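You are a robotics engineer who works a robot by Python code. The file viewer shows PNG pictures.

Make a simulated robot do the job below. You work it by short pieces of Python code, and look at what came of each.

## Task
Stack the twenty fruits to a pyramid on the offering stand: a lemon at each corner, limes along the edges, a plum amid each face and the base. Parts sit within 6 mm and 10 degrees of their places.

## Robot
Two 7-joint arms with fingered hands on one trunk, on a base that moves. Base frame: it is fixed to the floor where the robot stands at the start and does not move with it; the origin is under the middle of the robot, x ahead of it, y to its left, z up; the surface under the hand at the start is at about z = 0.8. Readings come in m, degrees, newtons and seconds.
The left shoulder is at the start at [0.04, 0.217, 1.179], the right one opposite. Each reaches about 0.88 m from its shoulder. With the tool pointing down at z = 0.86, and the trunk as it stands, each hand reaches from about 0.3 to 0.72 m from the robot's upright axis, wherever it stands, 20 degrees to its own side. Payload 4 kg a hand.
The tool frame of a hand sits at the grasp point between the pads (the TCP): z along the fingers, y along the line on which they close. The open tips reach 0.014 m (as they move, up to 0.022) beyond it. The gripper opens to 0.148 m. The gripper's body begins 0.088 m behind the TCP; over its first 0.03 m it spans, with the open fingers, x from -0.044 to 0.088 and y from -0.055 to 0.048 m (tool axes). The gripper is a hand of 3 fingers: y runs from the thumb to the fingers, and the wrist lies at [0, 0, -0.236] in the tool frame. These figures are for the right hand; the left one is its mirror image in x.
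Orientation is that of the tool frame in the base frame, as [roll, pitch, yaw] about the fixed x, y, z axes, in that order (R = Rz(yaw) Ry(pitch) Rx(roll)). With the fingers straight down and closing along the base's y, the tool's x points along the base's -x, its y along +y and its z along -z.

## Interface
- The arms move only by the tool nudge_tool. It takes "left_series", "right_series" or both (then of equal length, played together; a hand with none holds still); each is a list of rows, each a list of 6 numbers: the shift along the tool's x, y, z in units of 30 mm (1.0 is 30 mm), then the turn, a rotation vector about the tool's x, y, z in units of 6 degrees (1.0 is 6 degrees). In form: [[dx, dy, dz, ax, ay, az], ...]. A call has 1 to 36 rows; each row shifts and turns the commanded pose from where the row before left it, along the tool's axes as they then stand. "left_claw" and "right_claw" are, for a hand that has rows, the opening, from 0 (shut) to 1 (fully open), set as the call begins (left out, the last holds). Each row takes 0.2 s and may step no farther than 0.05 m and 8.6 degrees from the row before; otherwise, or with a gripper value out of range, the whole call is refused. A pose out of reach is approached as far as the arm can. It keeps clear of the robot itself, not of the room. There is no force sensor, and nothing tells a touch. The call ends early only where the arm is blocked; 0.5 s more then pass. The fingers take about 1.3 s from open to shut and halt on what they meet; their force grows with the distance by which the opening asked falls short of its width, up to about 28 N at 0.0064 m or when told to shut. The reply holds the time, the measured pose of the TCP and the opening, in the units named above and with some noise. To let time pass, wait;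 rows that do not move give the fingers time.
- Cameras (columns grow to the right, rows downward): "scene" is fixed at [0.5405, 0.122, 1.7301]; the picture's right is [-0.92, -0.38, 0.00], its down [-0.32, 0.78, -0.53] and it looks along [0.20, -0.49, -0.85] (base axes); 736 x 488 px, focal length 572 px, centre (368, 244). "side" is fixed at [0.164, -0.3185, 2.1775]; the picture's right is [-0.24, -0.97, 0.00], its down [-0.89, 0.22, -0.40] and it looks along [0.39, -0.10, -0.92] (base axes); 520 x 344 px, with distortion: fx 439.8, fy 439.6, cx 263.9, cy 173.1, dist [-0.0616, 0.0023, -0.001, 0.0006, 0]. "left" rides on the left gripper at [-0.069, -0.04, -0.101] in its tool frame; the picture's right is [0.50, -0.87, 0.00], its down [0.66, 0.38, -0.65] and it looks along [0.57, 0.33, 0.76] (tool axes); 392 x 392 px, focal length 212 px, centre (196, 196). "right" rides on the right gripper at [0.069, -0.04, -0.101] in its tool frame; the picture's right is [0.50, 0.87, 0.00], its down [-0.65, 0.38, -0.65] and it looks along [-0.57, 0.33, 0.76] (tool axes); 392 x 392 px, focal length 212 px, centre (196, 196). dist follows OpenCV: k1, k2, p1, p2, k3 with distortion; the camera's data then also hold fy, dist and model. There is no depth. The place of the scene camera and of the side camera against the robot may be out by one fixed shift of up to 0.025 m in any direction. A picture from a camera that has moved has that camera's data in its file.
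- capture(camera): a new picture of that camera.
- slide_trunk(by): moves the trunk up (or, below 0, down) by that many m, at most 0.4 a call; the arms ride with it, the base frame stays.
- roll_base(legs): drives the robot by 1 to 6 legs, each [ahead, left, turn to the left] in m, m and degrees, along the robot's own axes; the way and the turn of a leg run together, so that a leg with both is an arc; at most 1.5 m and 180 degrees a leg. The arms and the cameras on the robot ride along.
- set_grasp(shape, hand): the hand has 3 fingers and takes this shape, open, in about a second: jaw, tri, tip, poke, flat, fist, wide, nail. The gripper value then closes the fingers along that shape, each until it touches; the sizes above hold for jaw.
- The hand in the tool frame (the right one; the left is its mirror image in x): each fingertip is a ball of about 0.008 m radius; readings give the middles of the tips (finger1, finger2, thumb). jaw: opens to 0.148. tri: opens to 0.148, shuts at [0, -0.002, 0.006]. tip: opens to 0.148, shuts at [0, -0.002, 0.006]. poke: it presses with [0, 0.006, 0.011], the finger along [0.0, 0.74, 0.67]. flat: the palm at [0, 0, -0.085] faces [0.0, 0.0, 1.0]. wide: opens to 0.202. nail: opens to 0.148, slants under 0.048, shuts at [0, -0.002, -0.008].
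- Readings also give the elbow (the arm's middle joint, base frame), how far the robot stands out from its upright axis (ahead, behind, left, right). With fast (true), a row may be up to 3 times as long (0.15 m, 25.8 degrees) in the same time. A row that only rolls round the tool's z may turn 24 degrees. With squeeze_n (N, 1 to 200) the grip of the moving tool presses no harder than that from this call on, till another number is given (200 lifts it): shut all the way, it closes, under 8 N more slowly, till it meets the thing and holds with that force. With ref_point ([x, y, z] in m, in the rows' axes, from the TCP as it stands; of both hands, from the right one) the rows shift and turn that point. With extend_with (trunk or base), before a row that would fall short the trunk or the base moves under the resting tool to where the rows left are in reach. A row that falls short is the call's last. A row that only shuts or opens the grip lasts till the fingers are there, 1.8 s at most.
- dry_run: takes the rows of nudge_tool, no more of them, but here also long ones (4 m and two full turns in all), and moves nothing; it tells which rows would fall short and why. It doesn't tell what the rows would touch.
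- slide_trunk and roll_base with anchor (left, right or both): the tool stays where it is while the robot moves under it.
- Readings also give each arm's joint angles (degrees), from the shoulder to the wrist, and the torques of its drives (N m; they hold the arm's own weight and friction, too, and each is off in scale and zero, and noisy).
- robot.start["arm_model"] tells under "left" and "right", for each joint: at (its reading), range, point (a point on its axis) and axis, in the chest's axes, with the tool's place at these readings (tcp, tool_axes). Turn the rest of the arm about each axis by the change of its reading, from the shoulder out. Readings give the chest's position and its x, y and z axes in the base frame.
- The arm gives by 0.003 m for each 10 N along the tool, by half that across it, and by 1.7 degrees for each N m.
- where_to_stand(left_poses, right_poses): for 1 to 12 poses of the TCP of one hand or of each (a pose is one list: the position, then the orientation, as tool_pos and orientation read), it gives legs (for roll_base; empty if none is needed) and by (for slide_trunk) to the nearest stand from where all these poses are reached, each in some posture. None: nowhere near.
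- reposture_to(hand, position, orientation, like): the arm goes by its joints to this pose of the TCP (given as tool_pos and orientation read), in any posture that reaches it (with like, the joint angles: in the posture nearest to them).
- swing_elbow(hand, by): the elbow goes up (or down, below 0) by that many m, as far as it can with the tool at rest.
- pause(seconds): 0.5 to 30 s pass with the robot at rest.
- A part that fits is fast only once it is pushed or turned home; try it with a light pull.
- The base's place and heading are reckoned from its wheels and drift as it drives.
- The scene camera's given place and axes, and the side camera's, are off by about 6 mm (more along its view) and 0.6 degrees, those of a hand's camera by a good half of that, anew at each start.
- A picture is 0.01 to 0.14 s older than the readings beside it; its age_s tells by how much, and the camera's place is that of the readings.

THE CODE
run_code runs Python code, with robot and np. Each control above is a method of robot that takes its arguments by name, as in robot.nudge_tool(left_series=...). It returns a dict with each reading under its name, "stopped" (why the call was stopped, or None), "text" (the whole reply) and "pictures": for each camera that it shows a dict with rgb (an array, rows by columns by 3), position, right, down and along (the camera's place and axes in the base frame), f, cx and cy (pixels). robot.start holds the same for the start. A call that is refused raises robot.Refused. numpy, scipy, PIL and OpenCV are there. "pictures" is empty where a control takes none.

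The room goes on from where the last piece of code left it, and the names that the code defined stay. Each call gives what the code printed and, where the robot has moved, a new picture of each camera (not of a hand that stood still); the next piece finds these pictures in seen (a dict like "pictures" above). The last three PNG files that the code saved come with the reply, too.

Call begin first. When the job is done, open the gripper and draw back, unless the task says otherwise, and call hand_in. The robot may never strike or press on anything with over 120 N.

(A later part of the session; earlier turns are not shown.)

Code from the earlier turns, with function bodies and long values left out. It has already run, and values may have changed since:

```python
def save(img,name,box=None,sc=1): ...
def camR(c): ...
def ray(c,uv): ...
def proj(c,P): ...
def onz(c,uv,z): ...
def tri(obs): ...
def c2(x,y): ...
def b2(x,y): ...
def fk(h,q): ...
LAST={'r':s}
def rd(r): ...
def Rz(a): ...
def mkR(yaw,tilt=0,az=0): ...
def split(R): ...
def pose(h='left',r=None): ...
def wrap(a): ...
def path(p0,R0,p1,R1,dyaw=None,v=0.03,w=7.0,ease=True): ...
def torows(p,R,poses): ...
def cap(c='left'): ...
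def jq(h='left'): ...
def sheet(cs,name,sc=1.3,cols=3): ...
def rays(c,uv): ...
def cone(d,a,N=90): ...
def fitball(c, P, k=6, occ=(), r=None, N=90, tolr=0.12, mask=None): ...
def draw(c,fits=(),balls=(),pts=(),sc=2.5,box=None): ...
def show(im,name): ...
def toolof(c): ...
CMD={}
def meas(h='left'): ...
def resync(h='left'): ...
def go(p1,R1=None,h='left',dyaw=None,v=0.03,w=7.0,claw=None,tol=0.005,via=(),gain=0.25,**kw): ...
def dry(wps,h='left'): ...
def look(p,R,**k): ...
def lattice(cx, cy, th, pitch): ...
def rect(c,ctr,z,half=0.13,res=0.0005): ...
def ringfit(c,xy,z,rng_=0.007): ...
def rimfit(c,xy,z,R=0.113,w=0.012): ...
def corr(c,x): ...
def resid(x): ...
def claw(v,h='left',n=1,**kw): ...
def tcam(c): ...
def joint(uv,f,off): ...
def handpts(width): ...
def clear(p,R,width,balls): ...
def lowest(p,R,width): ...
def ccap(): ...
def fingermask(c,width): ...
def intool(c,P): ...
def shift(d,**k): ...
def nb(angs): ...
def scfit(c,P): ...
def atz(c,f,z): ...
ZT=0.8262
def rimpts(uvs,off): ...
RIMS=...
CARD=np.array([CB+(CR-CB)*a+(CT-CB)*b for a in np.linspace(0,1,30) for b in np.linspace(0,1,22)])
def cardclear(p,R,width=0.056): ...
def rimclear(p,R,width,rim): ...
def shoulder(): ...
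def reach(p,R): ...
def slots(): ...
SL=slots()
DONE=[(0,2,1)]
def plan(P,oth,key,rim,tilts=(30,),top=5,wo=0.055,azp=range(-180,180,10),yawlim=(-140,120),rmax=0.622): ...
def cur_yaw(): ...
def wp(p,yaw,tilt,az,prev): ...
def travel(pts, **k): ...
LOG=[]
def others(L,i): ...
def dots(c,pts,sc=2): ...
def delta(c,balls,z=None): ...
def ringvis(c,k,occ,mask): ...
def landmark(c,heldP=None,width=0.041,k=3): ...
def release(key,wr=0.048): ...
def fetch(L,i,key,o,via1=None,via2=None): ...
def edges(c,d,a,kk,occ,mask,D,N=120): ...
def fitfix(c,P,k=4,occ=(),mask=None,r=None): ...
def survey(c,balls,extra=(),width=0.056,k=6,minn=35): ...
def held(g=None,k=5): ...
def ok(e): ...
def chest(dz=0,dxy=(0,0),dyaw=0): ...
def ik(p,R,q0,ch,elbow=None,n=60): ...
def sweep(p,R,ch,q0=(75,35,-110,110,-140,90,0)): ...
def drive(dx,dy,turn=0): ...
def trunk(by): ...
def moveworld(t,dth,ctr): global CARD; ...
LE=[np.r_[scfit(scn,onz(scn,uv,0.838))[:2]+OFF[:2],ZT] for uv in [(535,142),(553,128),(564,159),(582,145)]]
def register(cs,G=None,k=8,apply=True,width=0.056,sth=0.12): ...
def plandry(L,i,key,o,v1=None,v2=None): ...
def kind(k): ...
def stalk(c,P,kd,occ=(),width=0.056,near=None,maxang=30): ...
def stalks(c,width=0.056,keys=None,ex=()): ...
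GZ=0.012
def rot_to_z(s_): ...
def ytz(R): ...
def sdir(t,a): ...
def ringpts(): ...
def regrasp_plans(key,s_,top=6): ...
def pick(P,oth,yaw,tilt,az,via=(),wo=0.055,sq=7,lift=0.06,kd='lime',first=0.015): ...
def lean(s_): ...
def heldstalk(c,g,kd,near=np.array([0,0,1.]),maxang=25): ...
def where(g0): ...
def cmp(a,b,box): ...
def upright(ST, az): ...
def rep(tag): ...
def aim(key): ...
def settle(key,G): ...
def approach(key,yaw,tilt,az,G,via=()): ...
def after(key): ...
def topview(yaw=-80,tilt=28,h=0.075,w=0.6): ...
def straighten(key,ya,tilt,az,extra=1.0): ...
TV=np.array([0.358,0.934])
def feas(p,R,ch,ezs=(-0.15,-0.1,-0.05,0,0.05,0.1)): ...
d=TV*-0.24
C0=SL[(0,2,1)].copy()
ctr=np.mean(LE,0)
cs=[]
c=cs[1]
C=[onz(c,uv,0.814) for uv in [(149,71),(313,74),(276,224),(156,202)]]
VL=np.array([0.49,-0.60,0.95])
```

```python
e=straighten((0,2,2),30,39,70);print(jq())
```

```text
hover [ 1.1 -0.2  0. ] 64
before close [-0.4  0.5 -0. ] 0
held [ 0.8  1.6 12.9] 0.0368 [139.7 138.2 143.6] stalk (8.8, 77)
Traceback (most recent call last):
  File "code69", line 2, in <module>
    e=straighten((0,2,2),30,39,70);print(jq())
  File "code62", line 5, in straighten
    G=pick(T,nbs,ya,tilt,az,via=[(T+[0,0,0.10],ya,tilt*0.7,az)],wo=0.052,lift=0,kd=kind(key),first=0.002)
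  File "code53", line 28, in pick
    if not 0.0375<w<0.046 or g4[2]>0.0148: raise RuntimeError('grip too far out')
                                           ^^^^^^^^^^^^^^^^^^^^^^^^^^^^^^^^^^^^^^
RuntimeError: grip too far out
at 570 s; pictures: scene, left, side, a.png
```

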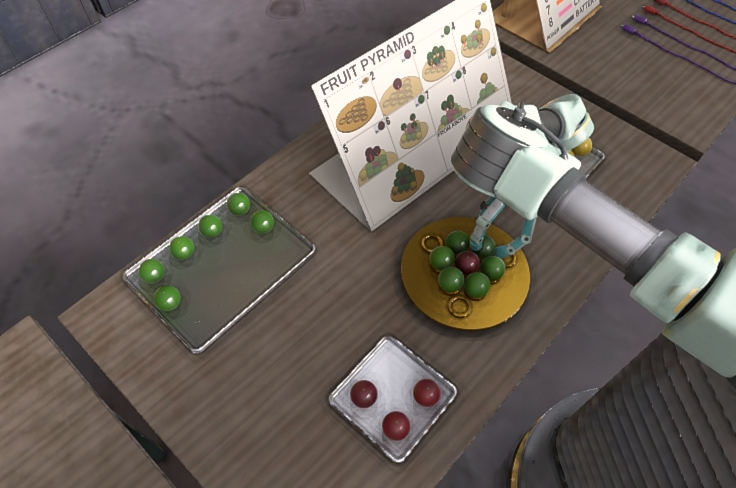

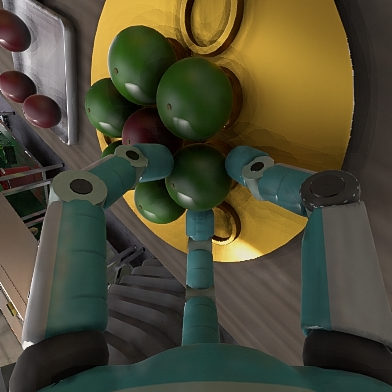

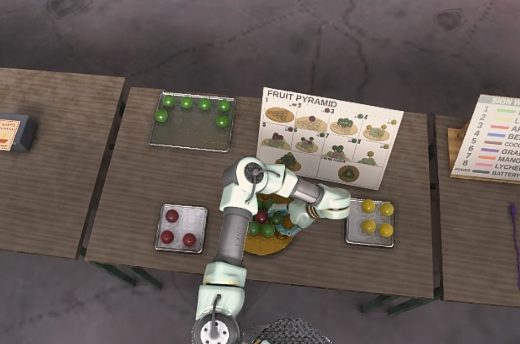

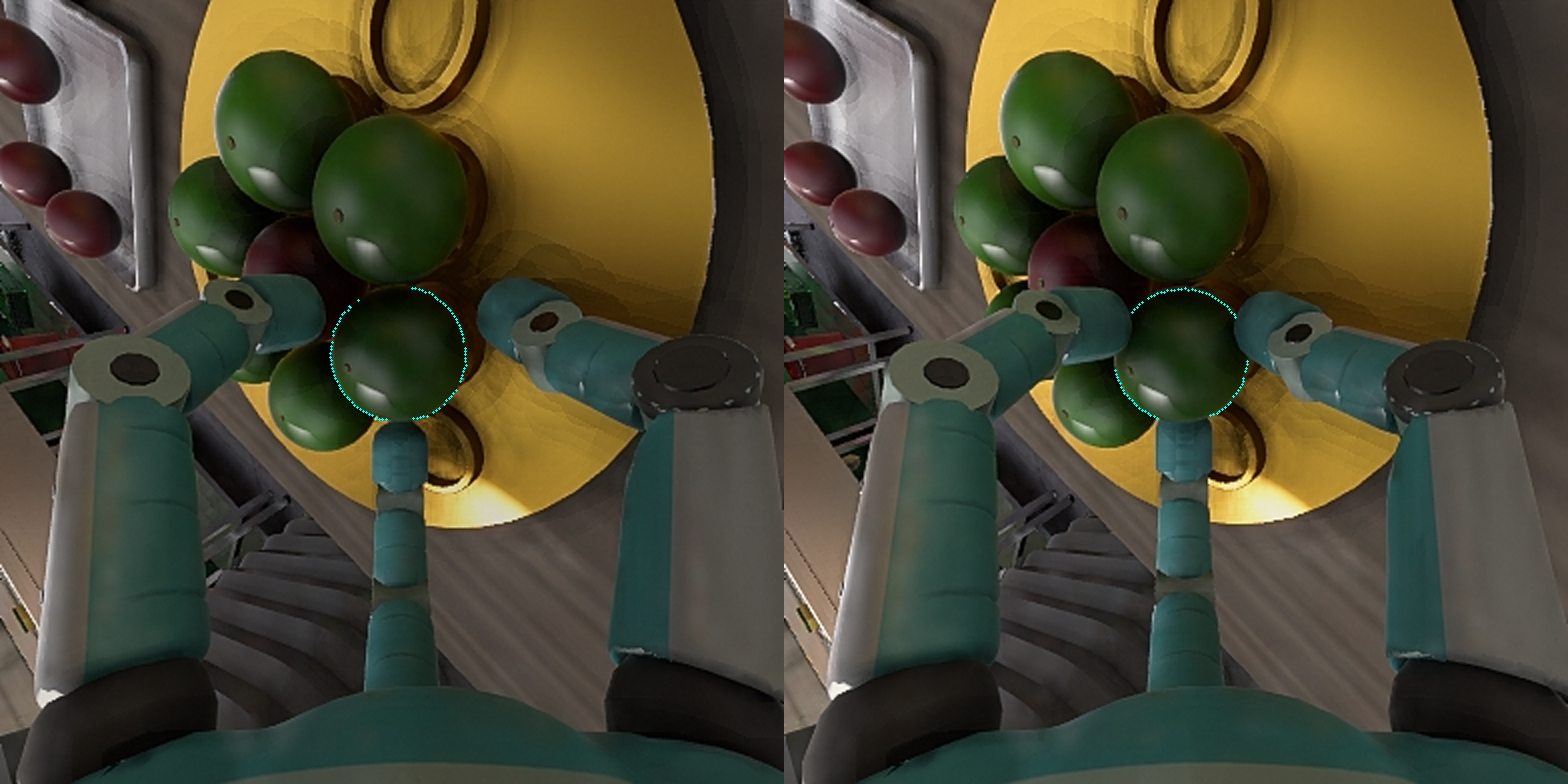

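```python
import inspect
def where(g0):
    c,f,g=held(g0,k=4);w=LAST['r']['left_gripper_width']
    if g is None or w<0.034 or np.linalg.norm(g-g0)>0.003 or g[2]>0.0155:
        show(draw(c,[f]),'a.png');raise RuntimeError('held fruit doubtful %s %s'%(g,w))
    P=c['tp']+c['tR']@g;dl,fs,n=landmark(c,P)
    return c,f,g,P+dl,dl,fs,n
key=(0,2,2);DONE.remove(key);T=SL[key].copy();nbs=[SL[k] for k in DONE]
c,f,G=held(np.array([0.0008,0.0016,0.013]))
c,f,G,P,dl,fs,n=where(G);st=heldstalk(c,G,kind(key),maxang=20)
p,R=CMD['left'];s_=R@st[0];Rb=rot_to_z(s_)@R;print('lean',lean(s_),'->',np.round(ytz(Rb),1),'pos',np.round((P-T)*1000,1))
cl=min(clear(T-Rb@G,Rb,w,nbs) for w in (0.04,0.049));print('clearance',cl)
assert cl>0.002
go(p+R@G-Rb@G+(T+[0,0,0.002]-P)*0.7,Rb,w=2.5,v=0.004)
e=settle(key,G)
if ok(e): release(key)
```

```text
lean (8.1, 73) -> [29.7 47.1 70.3] pos [-1.4 -0.2  0.9]
clearance 0.006249469785252811
 at [-0.2  2.2  1.4] lm [0.  0.4 0.6] 4 g [ 0.4  1.7 13.1] stalk (0.6, -165)
 at [ 0.4 -0.3  0.7] lm [-0.   0.2 -0.3] 4 g [ 1.1  1.8 13.1] stalk (0.7, 128)
 at [ 0.5 -0.1  0.7] lm [-0.1  0.2 -0.3] 4 g [ 0.8  1.8 13.2] stalk (0.3, -125)
 at [ 0.6 -0.   0.8] lm [-0.   0.2 -0.3] 4 g [ 0.6  1.8 13.3] stalk (0.8, -157)
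 at [-0.8  0.7  0.1] lm [0.2 0.4 0.5] 4 g [ 0.4  1.8 13.1] stalk (0.6, 76)
 at [-0.4  0.4 -0.1] lm [0.3 0.4 0.5] 4 g [ 0.3  1.8 13.2] stalk (0.7, 123)
released 0.0478 [0.1715 0.074  0.    ]
after {(0, 2, 1): [-0.3, 1.1], (0, 1, 1): [0.3, 0.3], (0, 1, 0): [-0.5, -0.6], (0, 2, 0): [-0.1, -0.6], (0, 3, 2): [0.0, -0.2], (0, 2, 2): [0.1, 0.3]}
at 579 s; pictures: scene, left, side, a.png
```

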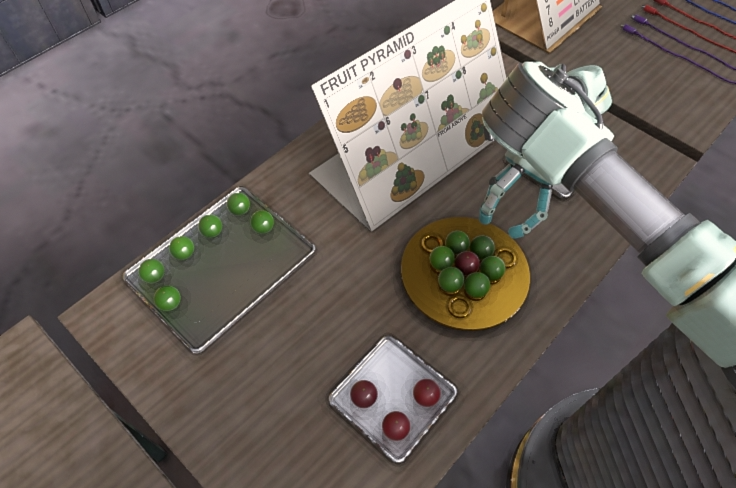

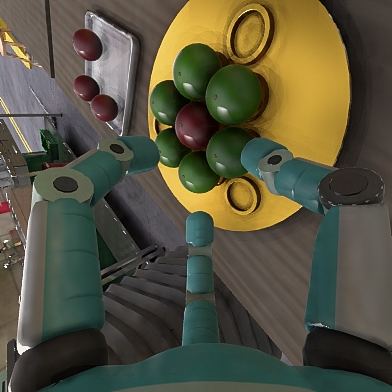

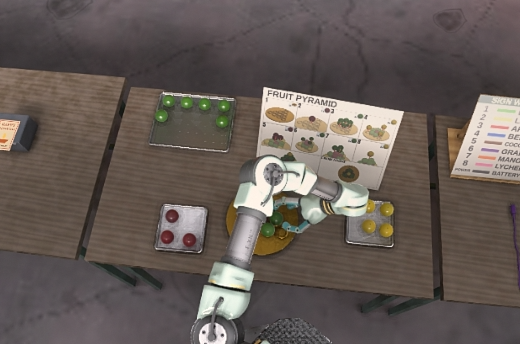

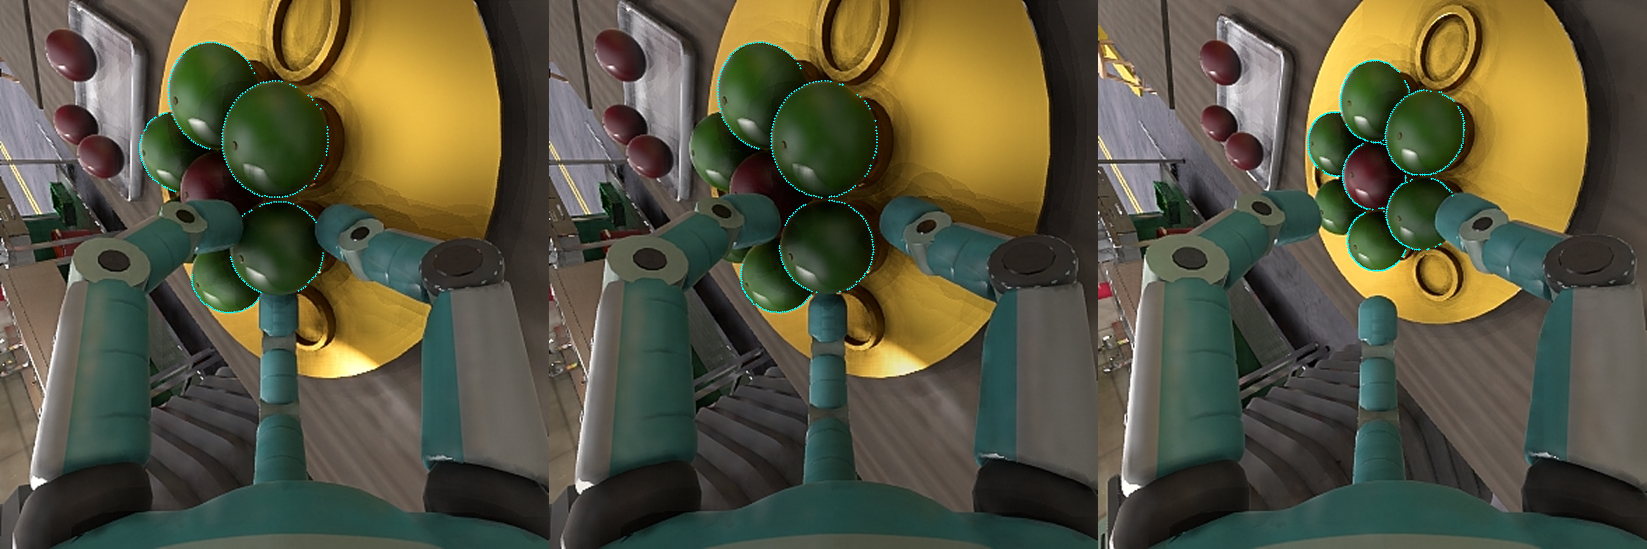

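```python
def pick(P,oth,yaw,tilt,az,via=(),wo=0.055,sq=7,lift=0.06,kd='lime',first=0.015):
    R=mkR(yaw,tilt,az);g=np.array([0,0,GZ]);up=np.array([0,0,1.])*0.5-R[:,2]*0.5;z=P[2]
    travel(list(via)+[(P-R@g+up*0.045,yaw,tilt,az)],claw=(wo+0.001)/0.148)
    t=dry([(P-R@g,R)])
    if not t.startswith('every row'): raise RuntimeError(t)
    c=ccap();f=survey(c,[P],oth,wo,k=8)[0]
    if f is None: show(draw(c,balls=[P]),'a.png');raise RuntimeError('ball not found')
    P1=atz(c,f,z);print('hover',np.round((P1-P)*1000,1),f['n'])
    if np.linalg.norm(P1-P)>0.006: show(draw(c,[f],balls=[P]),'a.png');raise RuntimeError('ball moved')
    go(P1-R@g+up*0.008,R,v=0.012)
    c2=ccap();f2=survey(c2,[P1],oth,wo,k=5)[0]
    if f2: P1=0.5*P1+0.5*atz(c2,f2,z)
    go(P1-R@g,R,v=0.006)
    for it in range(6):
        c3=ccap();f3=survey(c3,[P1],oth,wo,k=5)[0]
        Pm=0.6*atz(c3,f3,z)+0.4*f3['Ps'] if f3 else P1;e=intool(c3,Pm)-g
        if np.linalg.norm(e[:2])<0.0009 and -0.001<e[2]<0.0005 or it==5: break
        shift(R@e*0.8)
    print('before close',np.round(e*1000,1),it)
    r=claw(0.0,squeeze_n=sq);rd(robot.pause(seconds=0.5))
    go(CMD['left'][0]+up*first,v=0.006)
    c4,f4,g4=held(g+[0,0,0.001]);w=LAST['r']['left_gripper_width']
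    LOG[:]=[draw(c3,[f3],sc=2),draw(c4,[f4],sc=2)];sheet(LOG,'a.png',1,2)
    if g4 is None: raise RuntimeError('not held')
    st=heldstalk(c4,g4,kd,maxang=12)
    print('held',np.round(g4*1000,1),w,f4['D'],'stalk',st and lean(c4['tR']@st[0]))
    LAST['st']=st[0] if st else c4['tR'].T@np.array([0,0,1.])
    if not 0.036<w<0.046 or g4[2]>0.0143: raise RuntimeError('grip too far out')
    if lift: go(CMD['left'][0]+[0,0,lift],v=0.015)
    return g4
def bestplace(key,G,o,extra=2.0):
    nbs=[SL[k] for k in DONE];T=SL[key];res=[]
    st=LAST['st'];nom=mkR(o['ya'],o['tilt'],o['aa']).T@np.array([0,0,1.])
    if st@nom<np.cos(np.radians(7)): st=nom
    for az in range(o['ab']-9,o['ab']+10,3):
        y,t,a=upright(st,az) if o['tilt']>8 else (o['yb'],o['tilt'],o['ab']);t+=extra*(o['tilt']>8);R=mkR(y,t,a)
        res.append((min(0.012,*[clear(T-R@G,R,w,nbs) for w in (0.04,0.048)])-abs(az-o['ab'])*3e-5,y,t,a))
    return max(res)[1:]
def fetch(L,i,key,o,v1,v2,hov=(-0.02,0.005,0.10)):
    G=pick(L[i],others(L,i),o['ya'],o['tilt'],o['aa'],via=v1+[(L[i]+hov,o['ya'],o['tilt'],o['aa'])],kd=kind(key));L[i]=None
    LAST['G']=G;PICKLOG=LOG[-1].copy();y,t,a=bestplace(key,G,o);print('place with',round(y,1),round(t,1),a)
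    e=approach(key,y,t,a,G,via=v2)
    sheet([PICKLOG,LOG[0]],'b.png',0.7,2)
    return G,e
o={'tilt': 30, 'rel': -30, 'ya': -80, 'aa': -50, 'yb': 10, 'ab': 40}
G,e=fetch(LE,2,(0,3,3),o,[(VL+[0.02,0.05,0],-20,10,-50)],[(VL,-35,10,0)]);print(jq())
if ok(e): release((0,3,3))
```

```text
hover [-1.8 -0.1  0. ] 85
before close [-0.2  0.4 -0.5] 5
held [ 1.2  1.4 13.1] 0.0371 [140.  138.6 144.1] stalk (1.5, -107)
place with 12.2 32.7 40
clearance 5.2 card 0.184
Traceback (most recent call last):
  File "code71", line 47, in <module>
    G,e=fetch(LE,2,(0,3,3),o,[(VL+[0.02,0.05,0],-20,10,-50)],[(VL,-35,10,0)]);print(jq())
        ~~~~~^^^^^^^^^^^^^^^^^^^^^^^^^^^^^^^^^^^^^^^^^^^^^^^^^^^^^^^^^^^^^^^^
  File "code71", line 43, in fetch
    e=approach(key,y,t,a,G,via=v2)
  File "code60", line 22, in approach
    c,f,G,P,dl,fs,n=where(G);print('high',np.round(G*1000,1),f['D'],'lm',np.round(dl*1000,1),n)
                    ~~~~~^^^
  File "code70", line 6, in where
    show(draw(c,[f]),'a.png');raise RuntimeError('held fruit doubtful %s %s'%(g,w))
                              ^^^^^^^^^^^^^^^^^^^^^^^^^^^^^^^^^^^^^^^^^^^^^^^^^^^^^
RuntimeError: held fruit doubtful None 0.0
at 602 s; pictures: scene, left, side, a.png
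```

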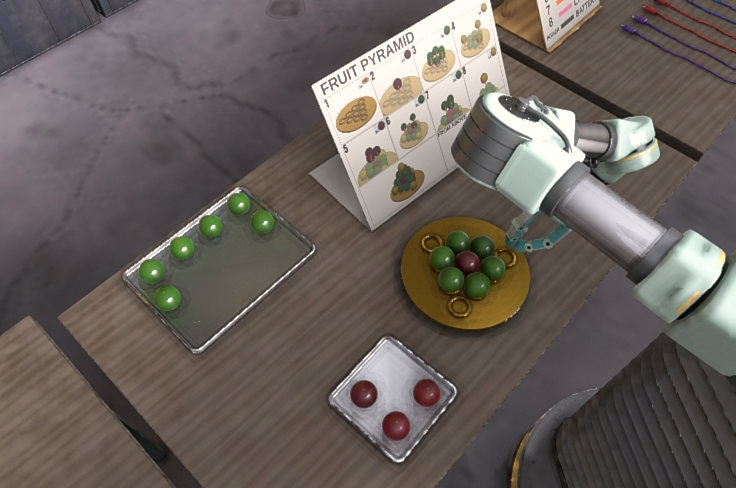

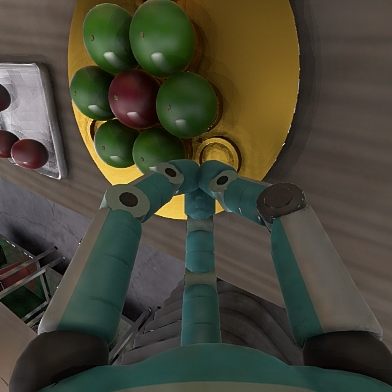

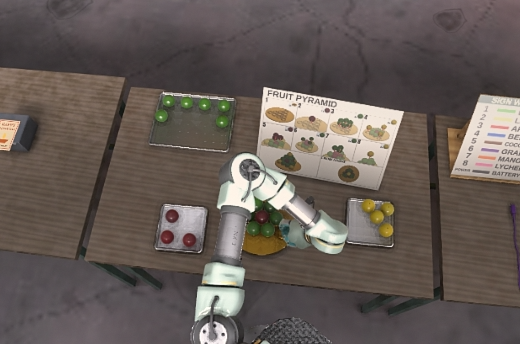

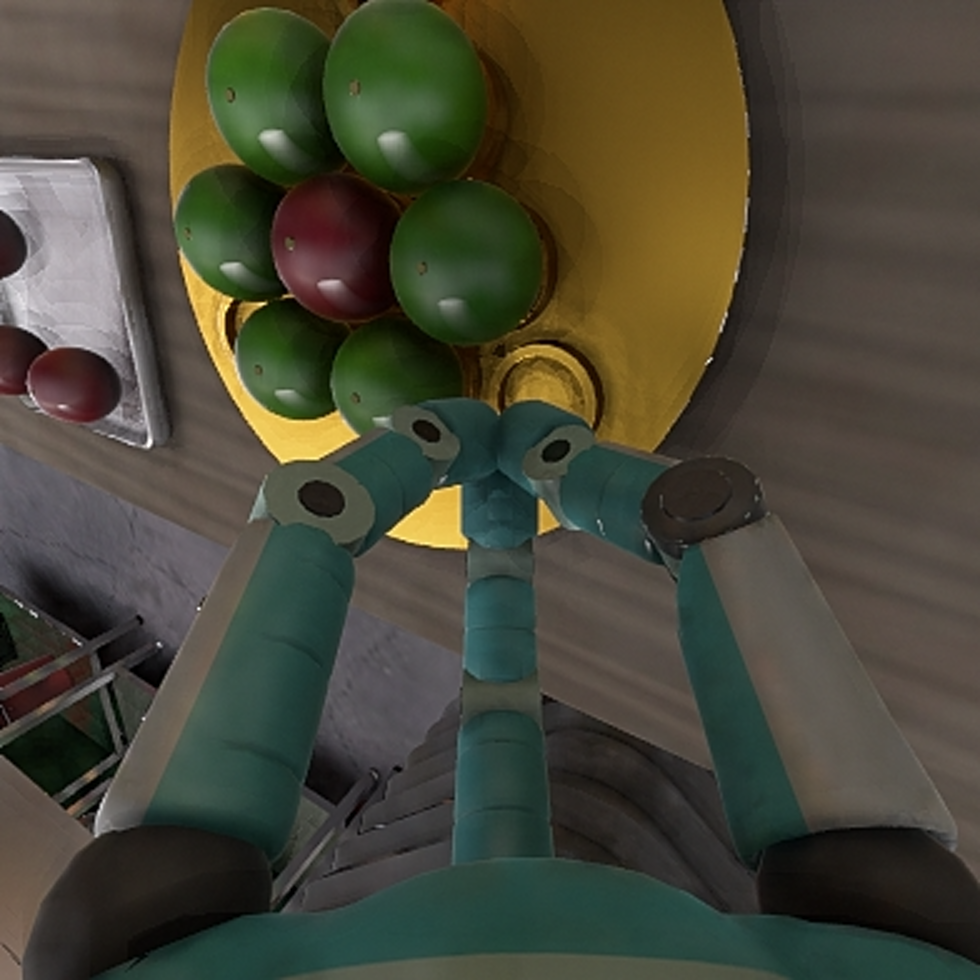

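```python
go(CMD['left'][0]+[0,0,0.05],claw=0.7)
cs=[]
for yaw in (20,-80):
    travel([(VL,yaw/2,10,-50),(ctr+[-0.015,0.015,0.095],yaw,20,-55)][(yaw!=20):],claw=0.7);rd(robot.pause(seconds=0.5));c=ccap();cs.append(c)
sheet([draw(c,sc=2) for c in cs],'a.png',1,2)
```

```text
at 614 s; pictures: scene, left, side, a.png
```

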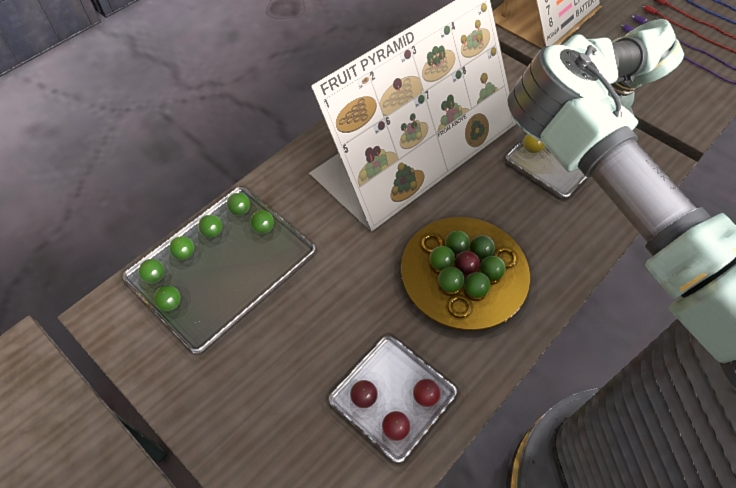

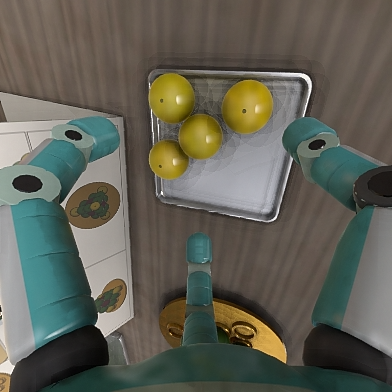

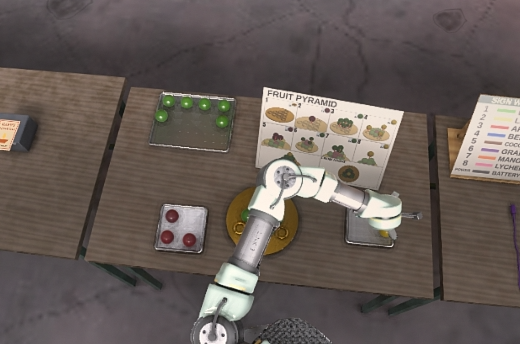

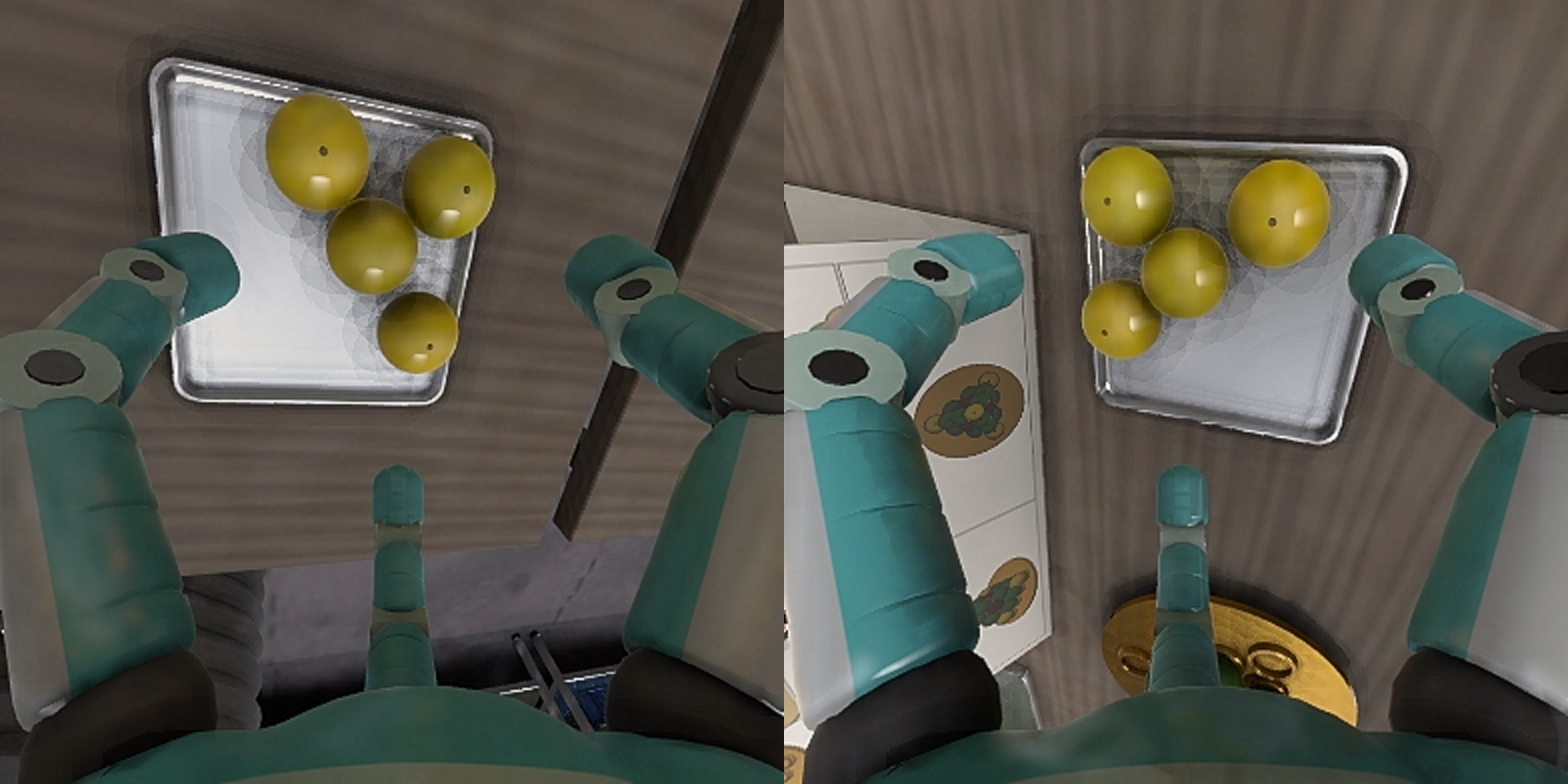

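```python
LE[2]=onz(cs[1],(200,136),0.826)
for it in range(2):
    for c in cs: c['fs']=survey(c,LE,(),0.103,k=8)
    for i in range(4): LE[i]=np.r_[np.mean([atz(c,c['fs'][i],0.826)[:2] for c in cs if c['fs'][i]],0),0.826]
print(np.array(LE))
best=max((clear(LE[3]-mkR(y)@[0,0,GZ],mkR(y),0.055,others(LE,3)),y) for y in range(-90,31,5));print(best)
y=best[1]
GZ=0.012
G=pick(LE[3],others(LE,3),y,0,0,via=[(LE[3]+[0,0,0.08],y,0,0)],kd='lemon',first=0.003,lift=0)
def mon(tag=''):
    global G
    c,f,g=held(G);r=LAST['r'];t=np.array(r['left_fingertips'])
    if g is not None: G=g
    print(tag,r['time'],r['left_gripper_width'],None if g is None else (np.round(f['cuv'],1),np.round(g*1000,1)),np.round(t*1000,1).ravel())
for _ in range(4): rd(robot.pause(seconds=3));mon('rest')
```

```text
[[ 0.5384 -0.7654  0.826 ]
 [ 0.5128 -0.8208  0.826 ]
 [ 0.4963 -0.7798  0.826 ]
 [ 0.4476 -0.7938  0.826 ]]
(np.float64(0.009523618816045472), -80)
hover [ 0.7 -0.4  0. ] 88
before close [0.1 0.4 0.3] 2
held [ 0.5  0.1 13.9] 0.0394 [140.4 139.5 141.1] stalk (2.7, -90)
rest 625.7 0.0403 (array([200.6, 176.6]), array([ 0.5, -0.1, 13.5])) [-23.7  13.    5.5  22.1  12.8   4.7   0.7 -27.    5.4]
rest 628.7 0.039 (array([200.8, 176.1]), array([ 0.5, -0.2, 14. ])) [-23.7  13.    5.5  22.8  12.6   6.1   0.  -26.9   5.7]
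rest 631.7 0.039 (array([200.7, 176.1]), array([ 0.4, -0.2, 14. ])) [-23.7  13.    5.5  22.8  12.6   6.1   0.  -26.9   5.7]
rest 634.7 0.0401 (array([201. , 176.1]), array([ 0.5, -0.4, 13.8])) [-23.   12.6   6.7  22.8  12.6   6.1  -0.6 -27.7   5.1]
at 635 s; pictures: scene, left, side, a.png
```

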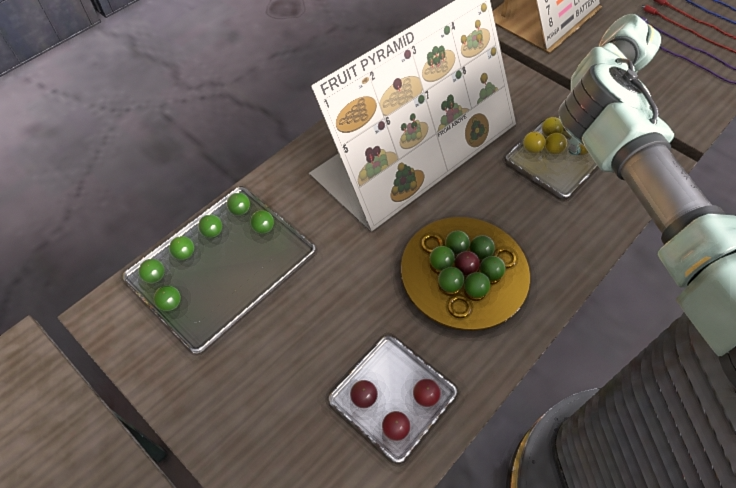

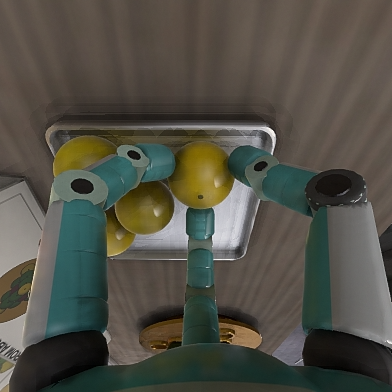

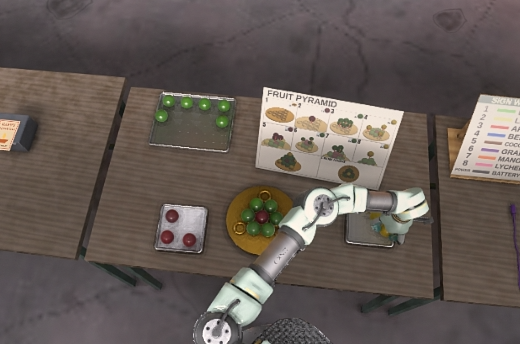

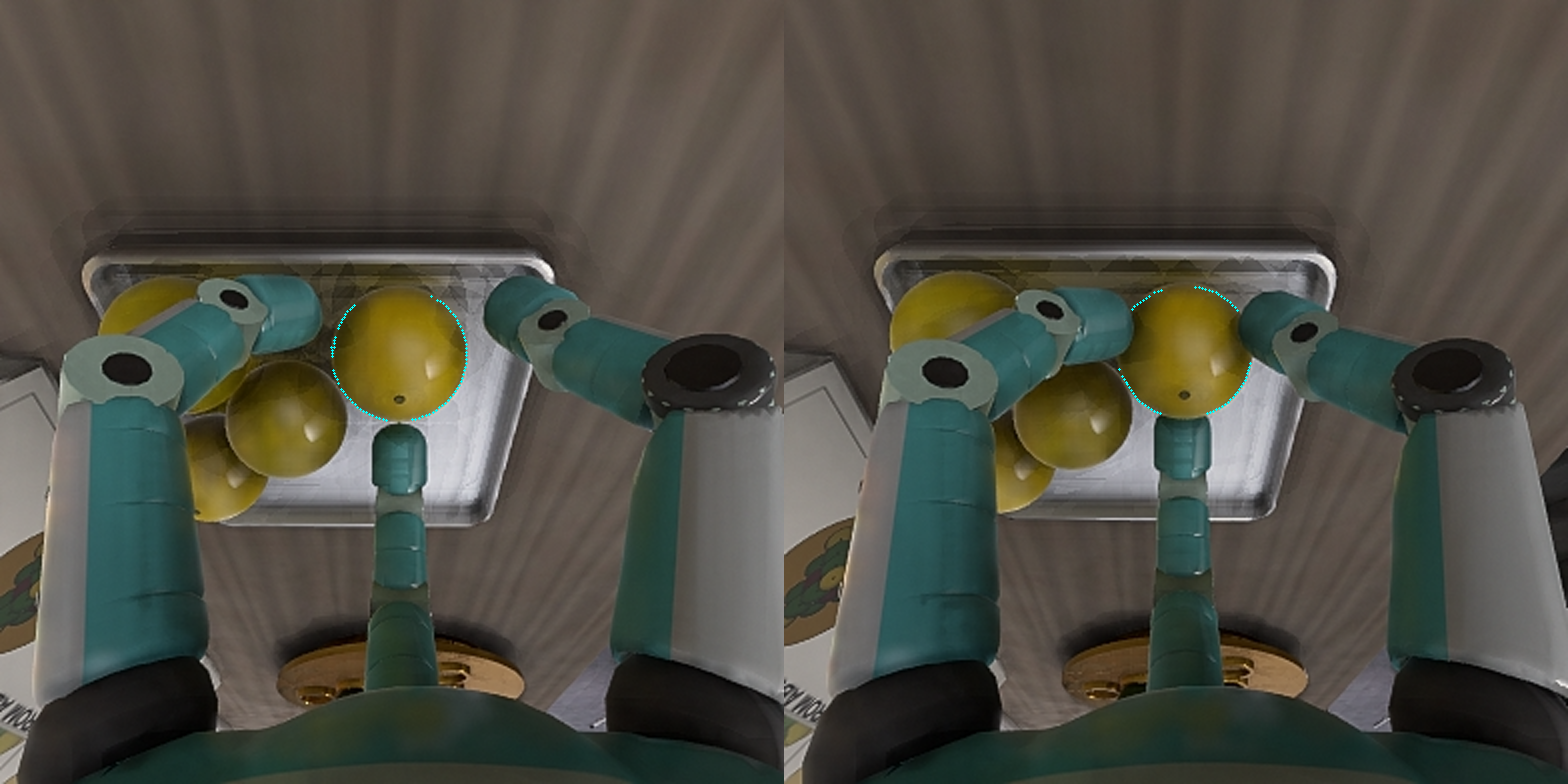

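```python
F=np.array([0.468,-0.718,0.826]);R=CMD['left'][1]
go(np.r_[(F-R@G)[:2],CMD['left'][0][2]],v=0.01);mon('moved');LE[3]=F
def shake(n=3):
    p,R=CMD['left']
    for _ in range(n):
        rows=torows(p,R,[(p+[0,0,0.01],R),(p+[0,0,0.03],R),(p+[0,0,0.04],Rz(6)@R),(p+[0,0,0.03],R),(p+[0,0,0.012],R),(p+[0,0,0.004],R),(p,R)])
        rd(robot.nudge_tool(left_series=rows));mon('shake')
        if LAST['r']['left_gripper_width']<0.03: return False
    return True
def down():
    c,f,g=held(G);e=(c['tp']+c['tR']@g)[2]-0.826;shift(np.array([0,0,-e]))
def regrip(off,sq=7,first=0.003):
    global G
    claw(0.38);rd(robot.pause(seconds=0.6))
    for it in range(3):
        c=ccap();f=survey(c,[LE[3]],others(LE,3),0.055,k=8)[0];LE[3]=atz(c,f,0.826);e=intool(c,0.6*LE[3]+0.4*f['Ps'])-off
        if np.linalg.norm(e)<0.0008: break
        shift(c['tR']@e*0.8)
    print('before',np.round((e+off)*1000,1));claw(0.0,squeeze_n=sq);rd(robot.pause(seconds=0.5));G=np.array(off);mon('shut');shift(np.array([0,0,first]));mon('lift')
shake(3);down()
regrip(np.array([0.0003,0.0012,0.0125]));
for _ in range(3): rd(robot.pause(seconds=3));mon('rest')
```

```text
moved 637.1 0.0388 (array([201.2, 175.8]), array([ 0.5, -0.5, 14.3])) [-23.   12.6   6.7  22.8  12.6   6.1   0.3 -27.6   7. ]
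shake 638.8 0.0387 (array([201.1, 175.7]), array([ 0.6, -0.4, 14.5])) [-23.   12.6   6.7  22.8  12.6   6.1   0.3 -27.6   7. ]
shake 640.8 0.0387 (array([201.1, 175.6]), array([ 0.5, -0.4, 14.5])) [-23.   12.6   6.7  22.8  12.6   6.1   0.3 -27.6   7. ]
shake 642.8 0.0387 (array([201. , 175.7]), array([ 0.4, -0.4, 14.3])) [-23.   12.6   6.7  22.8  12.6   6.1   0.3 -27.6   7. ]
before [-0.3  1.8 11.2]
shut 648.9 0.0386 (array([198.1, 177.9]), array([ 0.3,  1.7, 13. ])) [-24.4  14.6   6.   24.   13.8   6.2   0.4 -24.8   5.5]
lift 649.5 0.0386 (array([198.2, 177.9]), array([ 0.3,  1.7, 13. ])) [-24.4  14.6   6.   24.   13.8   6.2   0.4 -24.8   5.5]
rest 652.5 0.0378 (array([198.5, 178.2]), array([ 0.7,  1.7, 13.2])) [-23.4  15.3   5.   25.2  12.1   6.1   0.4 -24.8   5.5]
rest 655.5 0.0378 (array([198.2, 178.1]), array([ 0.5,  1.8, 13.2])) [-24.3  14.4   4.6  24.4  13.9   6.6   0.4 -24.8   5.5]
rest 658.5 0.0378 (array([198.3, 178. ]), array([ 0.5,  1.7, 13.3])) [-24.3  14.4   4.6  24.4  13.9   6.6   0.4 -24.8   5.5]
at 659 s; pictures: scene, left, side
```

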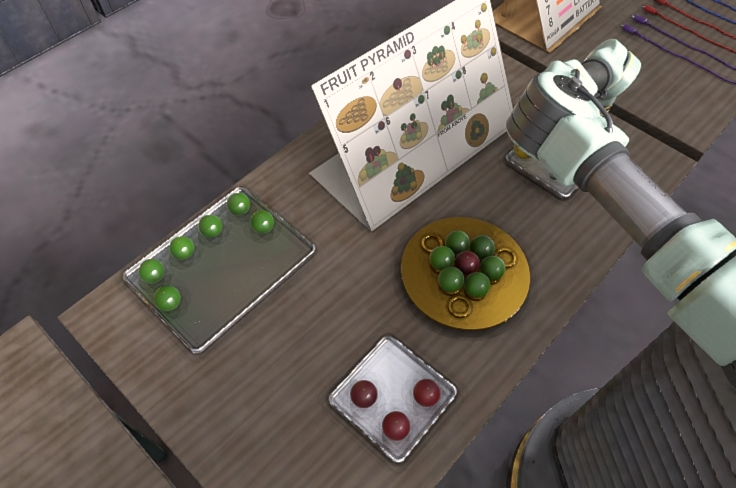

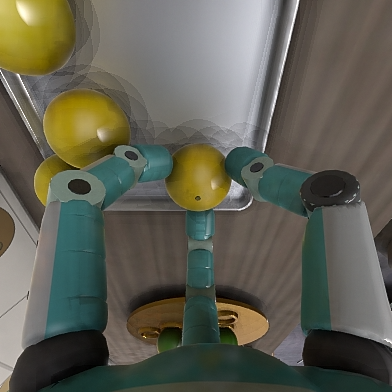

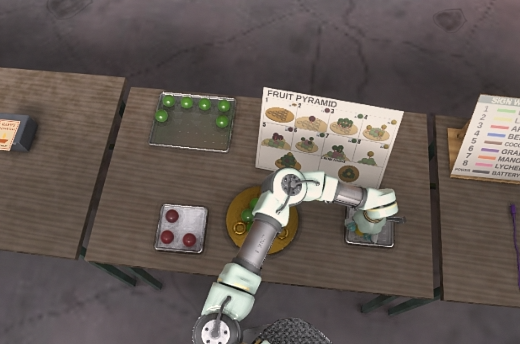

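```python
def wig(n):
    p,R=CMD['left'];fr=[]
    for i in range(n):
        rows=torows(p,R,[(p+[0,0,0.004],Rz(4)@R),(p+[0,0.003,0.006],Rz(8)@R),(p+[0,0,0.004],Rz(4)@R),(p,R)])
        rd(robot.nudge_tool(left_series=rows));rd(robot.pause(seconds=2));mon('wig');fr.append(draw(ccap(),sc=2,box=(90,110,310,270)))
        if LAST['r']['left_gripper_width']<0.03: break
    return fr
fr=wig(16);sheet(fr[::2][-8:],'a.png',1,4)
```

```text
wig 661.9 0.0377 (array([198.1, 177.6]), array([ 0.4,  1.7, 13.6])) [-24.1  14.1   6.   24.4  13.9   6.6   0.4 -24.8   5.5]
wig 665.4 0.0375 (array([198.7, 177.6]), array([ 0.5,  1.4, 13.6])) [-24.3  14.    6.   23.9  13.    6.5   0.4 -24.8   5.5]
wig 668.6 0.0377 (array([198.8, 177.6]), array([ 0.5,  1.3, 13.4])) [-23.   14.2   5.   23.9  13.    6.5   0.  -26.1   5.8]
wig 671.8 0.0379 (array([198.8, 177.5]), array([ 0.4,  1.2, 13.3])) [-23.6  14.3   4.7  23.9  13.    6.5   0.  -26.1   5.8]
wig 675.0 0.0386 (array([198.2, 177.3]), array([ 0.1,  1.5, 13.3])) [-23.9  12.9   4.7  23.3  13.9   5.4  -1.  -25.4   6.1]
wig 678.4 0.0386 (array([198.5, 177.8]), array([ 0.5,  1.5, 13.3])) [-23.3  14.1   5.1  23.9  13.9   6.3   0.6 -25.2   4.9]
wig 681.6 0.0388 (array([199.2, 177.5]), array([ 0.3,  0.9, 13. ])) [-23.9  13.    4.4  23.8  12.4   4.1   0.  -26.1   6.6]
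wig 684.9 0.0385 (array([199.1, 177.7]), array([ 0.6,  1.1, 13.3])) [-23.   13.6   5.4  23.9  13.    6.4   0.  -26.1   6.6]
wig 688.2 0.0386 (array([199. , 177.4]), array([ 0.3,  1. , 13.2])) [-24.3  13.3   5.6  24.   13.1   4.8   0.  -26.1   6.6]
wig 691.5 0.0386 (array([199.1, 177.3]), array([ 0.3,  1. , 13.3])) [-24.3  13.3   5.6  24.   13.1   4.8   0.  -26.1   6.6]
wig 694.7 0.0379 (array([199. , 177.5]), array([ 0.6,  1.2, 13.5])) [-22.6  14.2   4.3  24.   13.1   4.8   0.  -26.1   6.6]
wig 698.3 0.0379 (array([199.1, 177.5]), array([ 0.6,  1.2, 13.6])) [-22.6  14.2   4.3  24.   13.1   4.8   0.  -26.1   6.6]
wig 701.6 0.038 (array([199.1, 177.7]), array([ 0.6,  1.2, 13.4])) [-22.8  13.7   4.8  24.   13.1   4.8   0.  -26.1   6.6]
wig 704.9 0.0388 (array([198.6, 177.7]), array([ 0.4,  1.4, 13.3])) [-24.2  13.6   5.3  24.   13.1   4.8   0.7 -25.2   6.4]
wig 708.2 0.0384 (array([198.3, 177.9]), array([ 0.6,  1.7, 13.4])) [-23.2  13.7   5.   23.5  12.7   6.3   0.7 -25.2   6.4]
wig 711.5 0.0383 (array([198.2, 177.7]), array([ 0.5,  1.7, 13.6])) [-24.   13.4   4.5  24.5  14.3   5.7   0.7 -25.2   6.4]
at 712 s; pictures: scene, side, a.png
```

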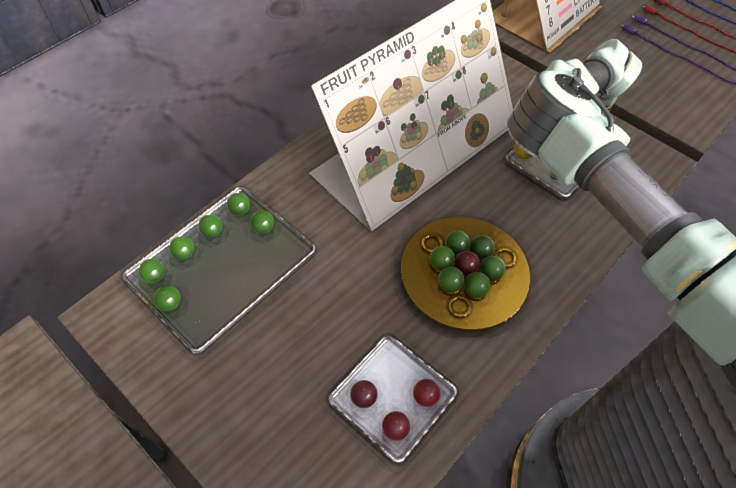

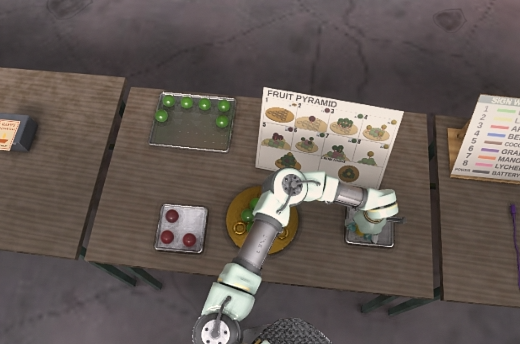

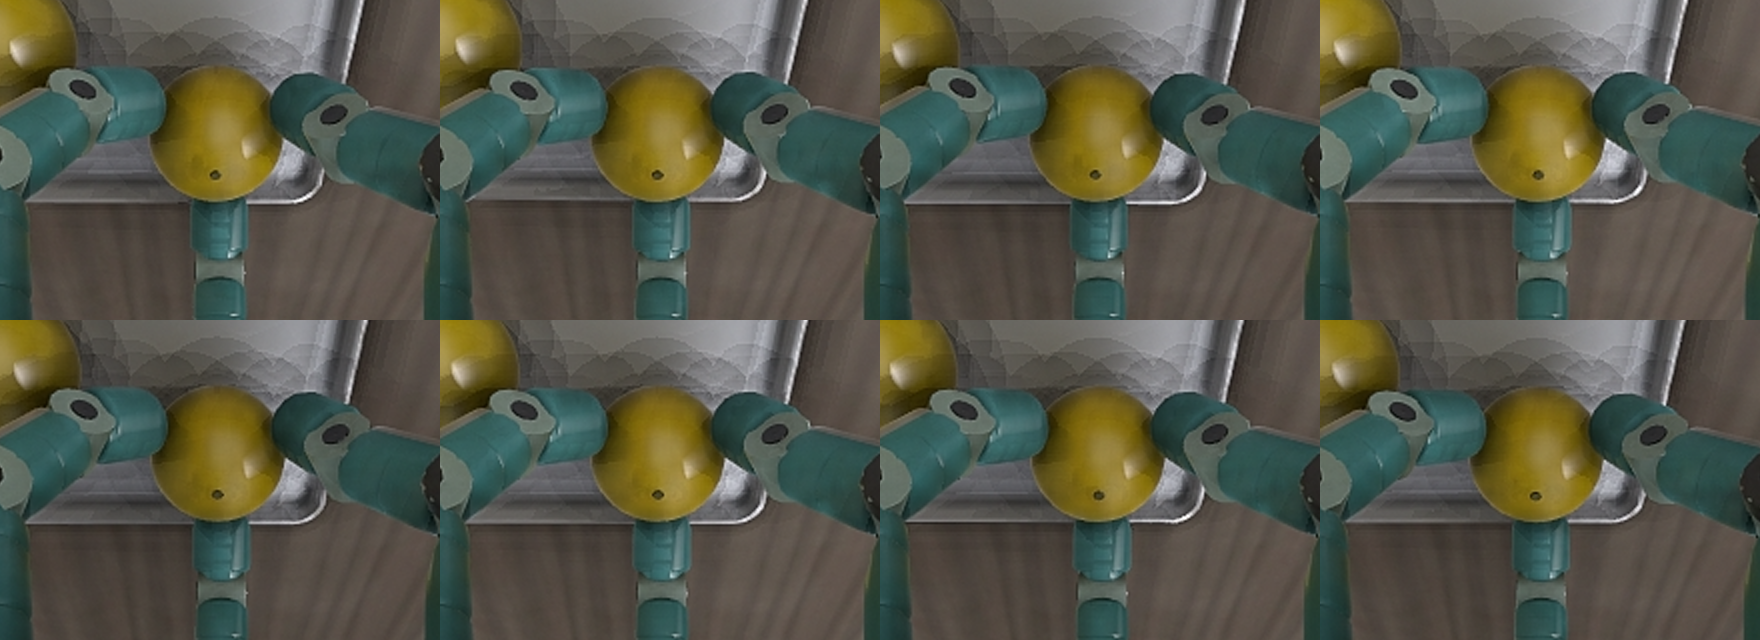

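```python
def regrip(off,cl=0.0,sq=7,first=0.003):
    global G
    claw(0.38);rd(robot.pause(seconds=0.6))
    for it in range(4):
        c=ccap();f=survey(c,[LE[3]],others(LE,3),0.055,k=8)[0];LE[3]=atz(c,f,0.826);e=intool(c,0.6*LE[3]+0.4*f['Ps'])-off
        if np.linalg.norm(e)<0.0008: break
        shift(c['tR']@e*0.8)
    print('before',np.round((e+off)*1000,1));claw(cl,squeeze_n=sq);rd(robot.pause(seconds=0.5));G=np.array(off);mon('shut');shift(np.array([0,0,first]));mon('lift')
down()
print('opening 0.262, no cap');regrip(np.array([0.0003,0.0012,0.0125]),0.262,200);wig(6);down()
print('deep, opening 0.262, no cap');regrip(np.array([0.0003,0.0012,0.008]),0.262,200);wig(6);down()
print('deep, shut 12 N');regrip(np.array([0.0003,0.0012,0.008]),0.0,12);wig(6);down()
```

```text
opening 0.262, no cap
before [ 0.1  0.9 12.7]
shut 716.7 0.0403 (array([200. , 176.2]), array([-0.3, -0.1, 13.1])) [-24.8  13.4   5.3  23.3  12.6   5.5  -0.5 -26.7   5.3]
lift 717.5 0.0403 (array([199.9, 176. ]), array([-0.1,  0.1, 13.5])) [-22.9  13.5   4.7  23.3  12.6   5.5  -0.7 -26.6   4.3]
wig 721.0 0.0403 (array([199.8, 175.3]), array([-0.5, -0. , 13.9])) [-24.1  13.8   6.2  23.3  12.6   5.5  -0.2 -27.2   4.8]
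wig 724.4 0.0406 (array([200.3, 175. ]), array([-0.3, -0.3, 14.2])) [-23.5  12.9   4.7  23.   12.5   4.   -0.2 -27.    4.6]
wig 727.8 0.0406 (array([200.3, 175. ]), array([-0.2, -0.3, 14.3])) [-23.5  12.9   4.7  23.   12.5   4.   -0.2 -27.    4.6]
wig 731.0 0.0406 (array([200.3, 174.9]), array([-0.3, -0.3, 14.4])) [-23.5  12.9   4.7  23.   12.5   4.   -0.2 -27.    4.6]
wig 734.3 0.0406 (array([200.3, 175. ]), array([-0.3, -0.3, 14.3])) [-23.5  12.9   4.7  23.   12.5   4.   -0.2 -27.    4.6]
wig 737.7 0.04 (array([199.9, 174.8]), array([-0.4, -0. , 14.6])) [-24.5  11.8   5.6  22.6  12.6   4.7  -0.2 -27.    4.6]
deep, opening 0.262, no cap
before [-0.1  0.8  8.5]
shut 743.4 0.0416 (array([201.5, 180.9]), array([ 1.4, -0.1,  9.9])) [-23.1  12.2   4.7  23.6  13.2   5.3   0.7 -26.8   4.8]
lift 744.1 0.042 (array([201.5, 180.9]), array([ 1.4, -0.1,  9.8])) [-23.1  12.2   4.7  23.6  13.2   5.3   0.7 -26.8   4.8]
wig 747.3 0.042 (array([201.5, 180.9]), array([ 1.4, -0.1,  9.9])) [-23.1  12.2   4.7  23.6  13.2   5.3   0.7 -26.8   4.8]
wig 750.6 0.0413 (array([201.1, 180.7]), array([ 1.3,  0.1, 10.1])) [-23.1  12.2   4.7  24.2  13.    4.6   0.7 -26.8   4.8]
wig 753.9 0.0415 (array([201. , 180.6]), array([ 1.2,  0.1, 10.2])) [-22.7  13.3   6.1  24.2  13.    4.6   0.7 -26.8   4.8]
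wig 757.2 0.0415 (array([201. , 180.5]), array([ 1.2,  0.1, 10.1])) [-22.7  13.3   6.1  24.2  13.    4.6   0.7 -26.8   4.8]
wig 760.7 0.0415 (array([201. , 180.5]), array([ 1.2,  0. , 10.2])) [-22.7  13.3   6.1  24.2  13.    4.6   0.7 -26.8   4.8]
wig 764.0 0.0415 (array([201.1, 180.6]), array([ 1.2,  0. , 10.2])) [-23.1  13.    5.3  24.2  13.    4.6   0.7 -26.8   4.8]
deep, shut 12 N
before [0.  1.1 8.6]
shut 768.9 0.0389 (array([197.8, 180.9]), array([0.1, 1.9, 9.8])) [-25.   15.3   5.8  23.2  13.4   5.9  -0.5 -25.    5.7]
lift 769.7 0.0389 (array([197.8, 180.9]), array([0.1, 1.9, 9.7])) [-25.   15.3   5.8  23.2  13.4   5.9  -0.5 -25.    5.7]
wig 772.9 0.0389 (array([197.8, 180.8]), array([0.1, 1.9, 9.8])) [-25.   15.3   5.8  23.2  13.4   5.9  -0.5 -25.    5.7]
wig 776.2 0.039 (array([197.7, 180.7]), array([0. , 1.9, 9.8])) [-25.5  14.7   5.3  23.2  13.4   5.9  -0.5 -25.    5.7]
wig 779.4 0.0395 (array([197.6, 181. ]), array([-0. ,  1.9,  9.5])) [-25.5  14.7   5.3  23.2  13.4   5.9   0.1 -25.1   5.1]
wig 782.6 0.039 (array([197.7, 180.9]), array([-0. ,  1.9,  9.6])) [-25.5  14.7   5.3  23.2  13.4   5.9   0.  -25.6   5.3]
wig 785.8 0.039 (array([197.9, 180.7]), array([ 0.2,  1.8, 10. ])) [-25.   13.8   4.4  23.2  13.4   5.9  -0.1 -24.8   5.8]
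wig 789.2 0.039 (array([198.1, 180.6]), array([ 0.3,  1.8, 10.3])) [-25.   13.8   4.4  23.2  13.4   5.9  -0.1 -24.8   5.8]
at 790 s; pictures: scene, left, side
```

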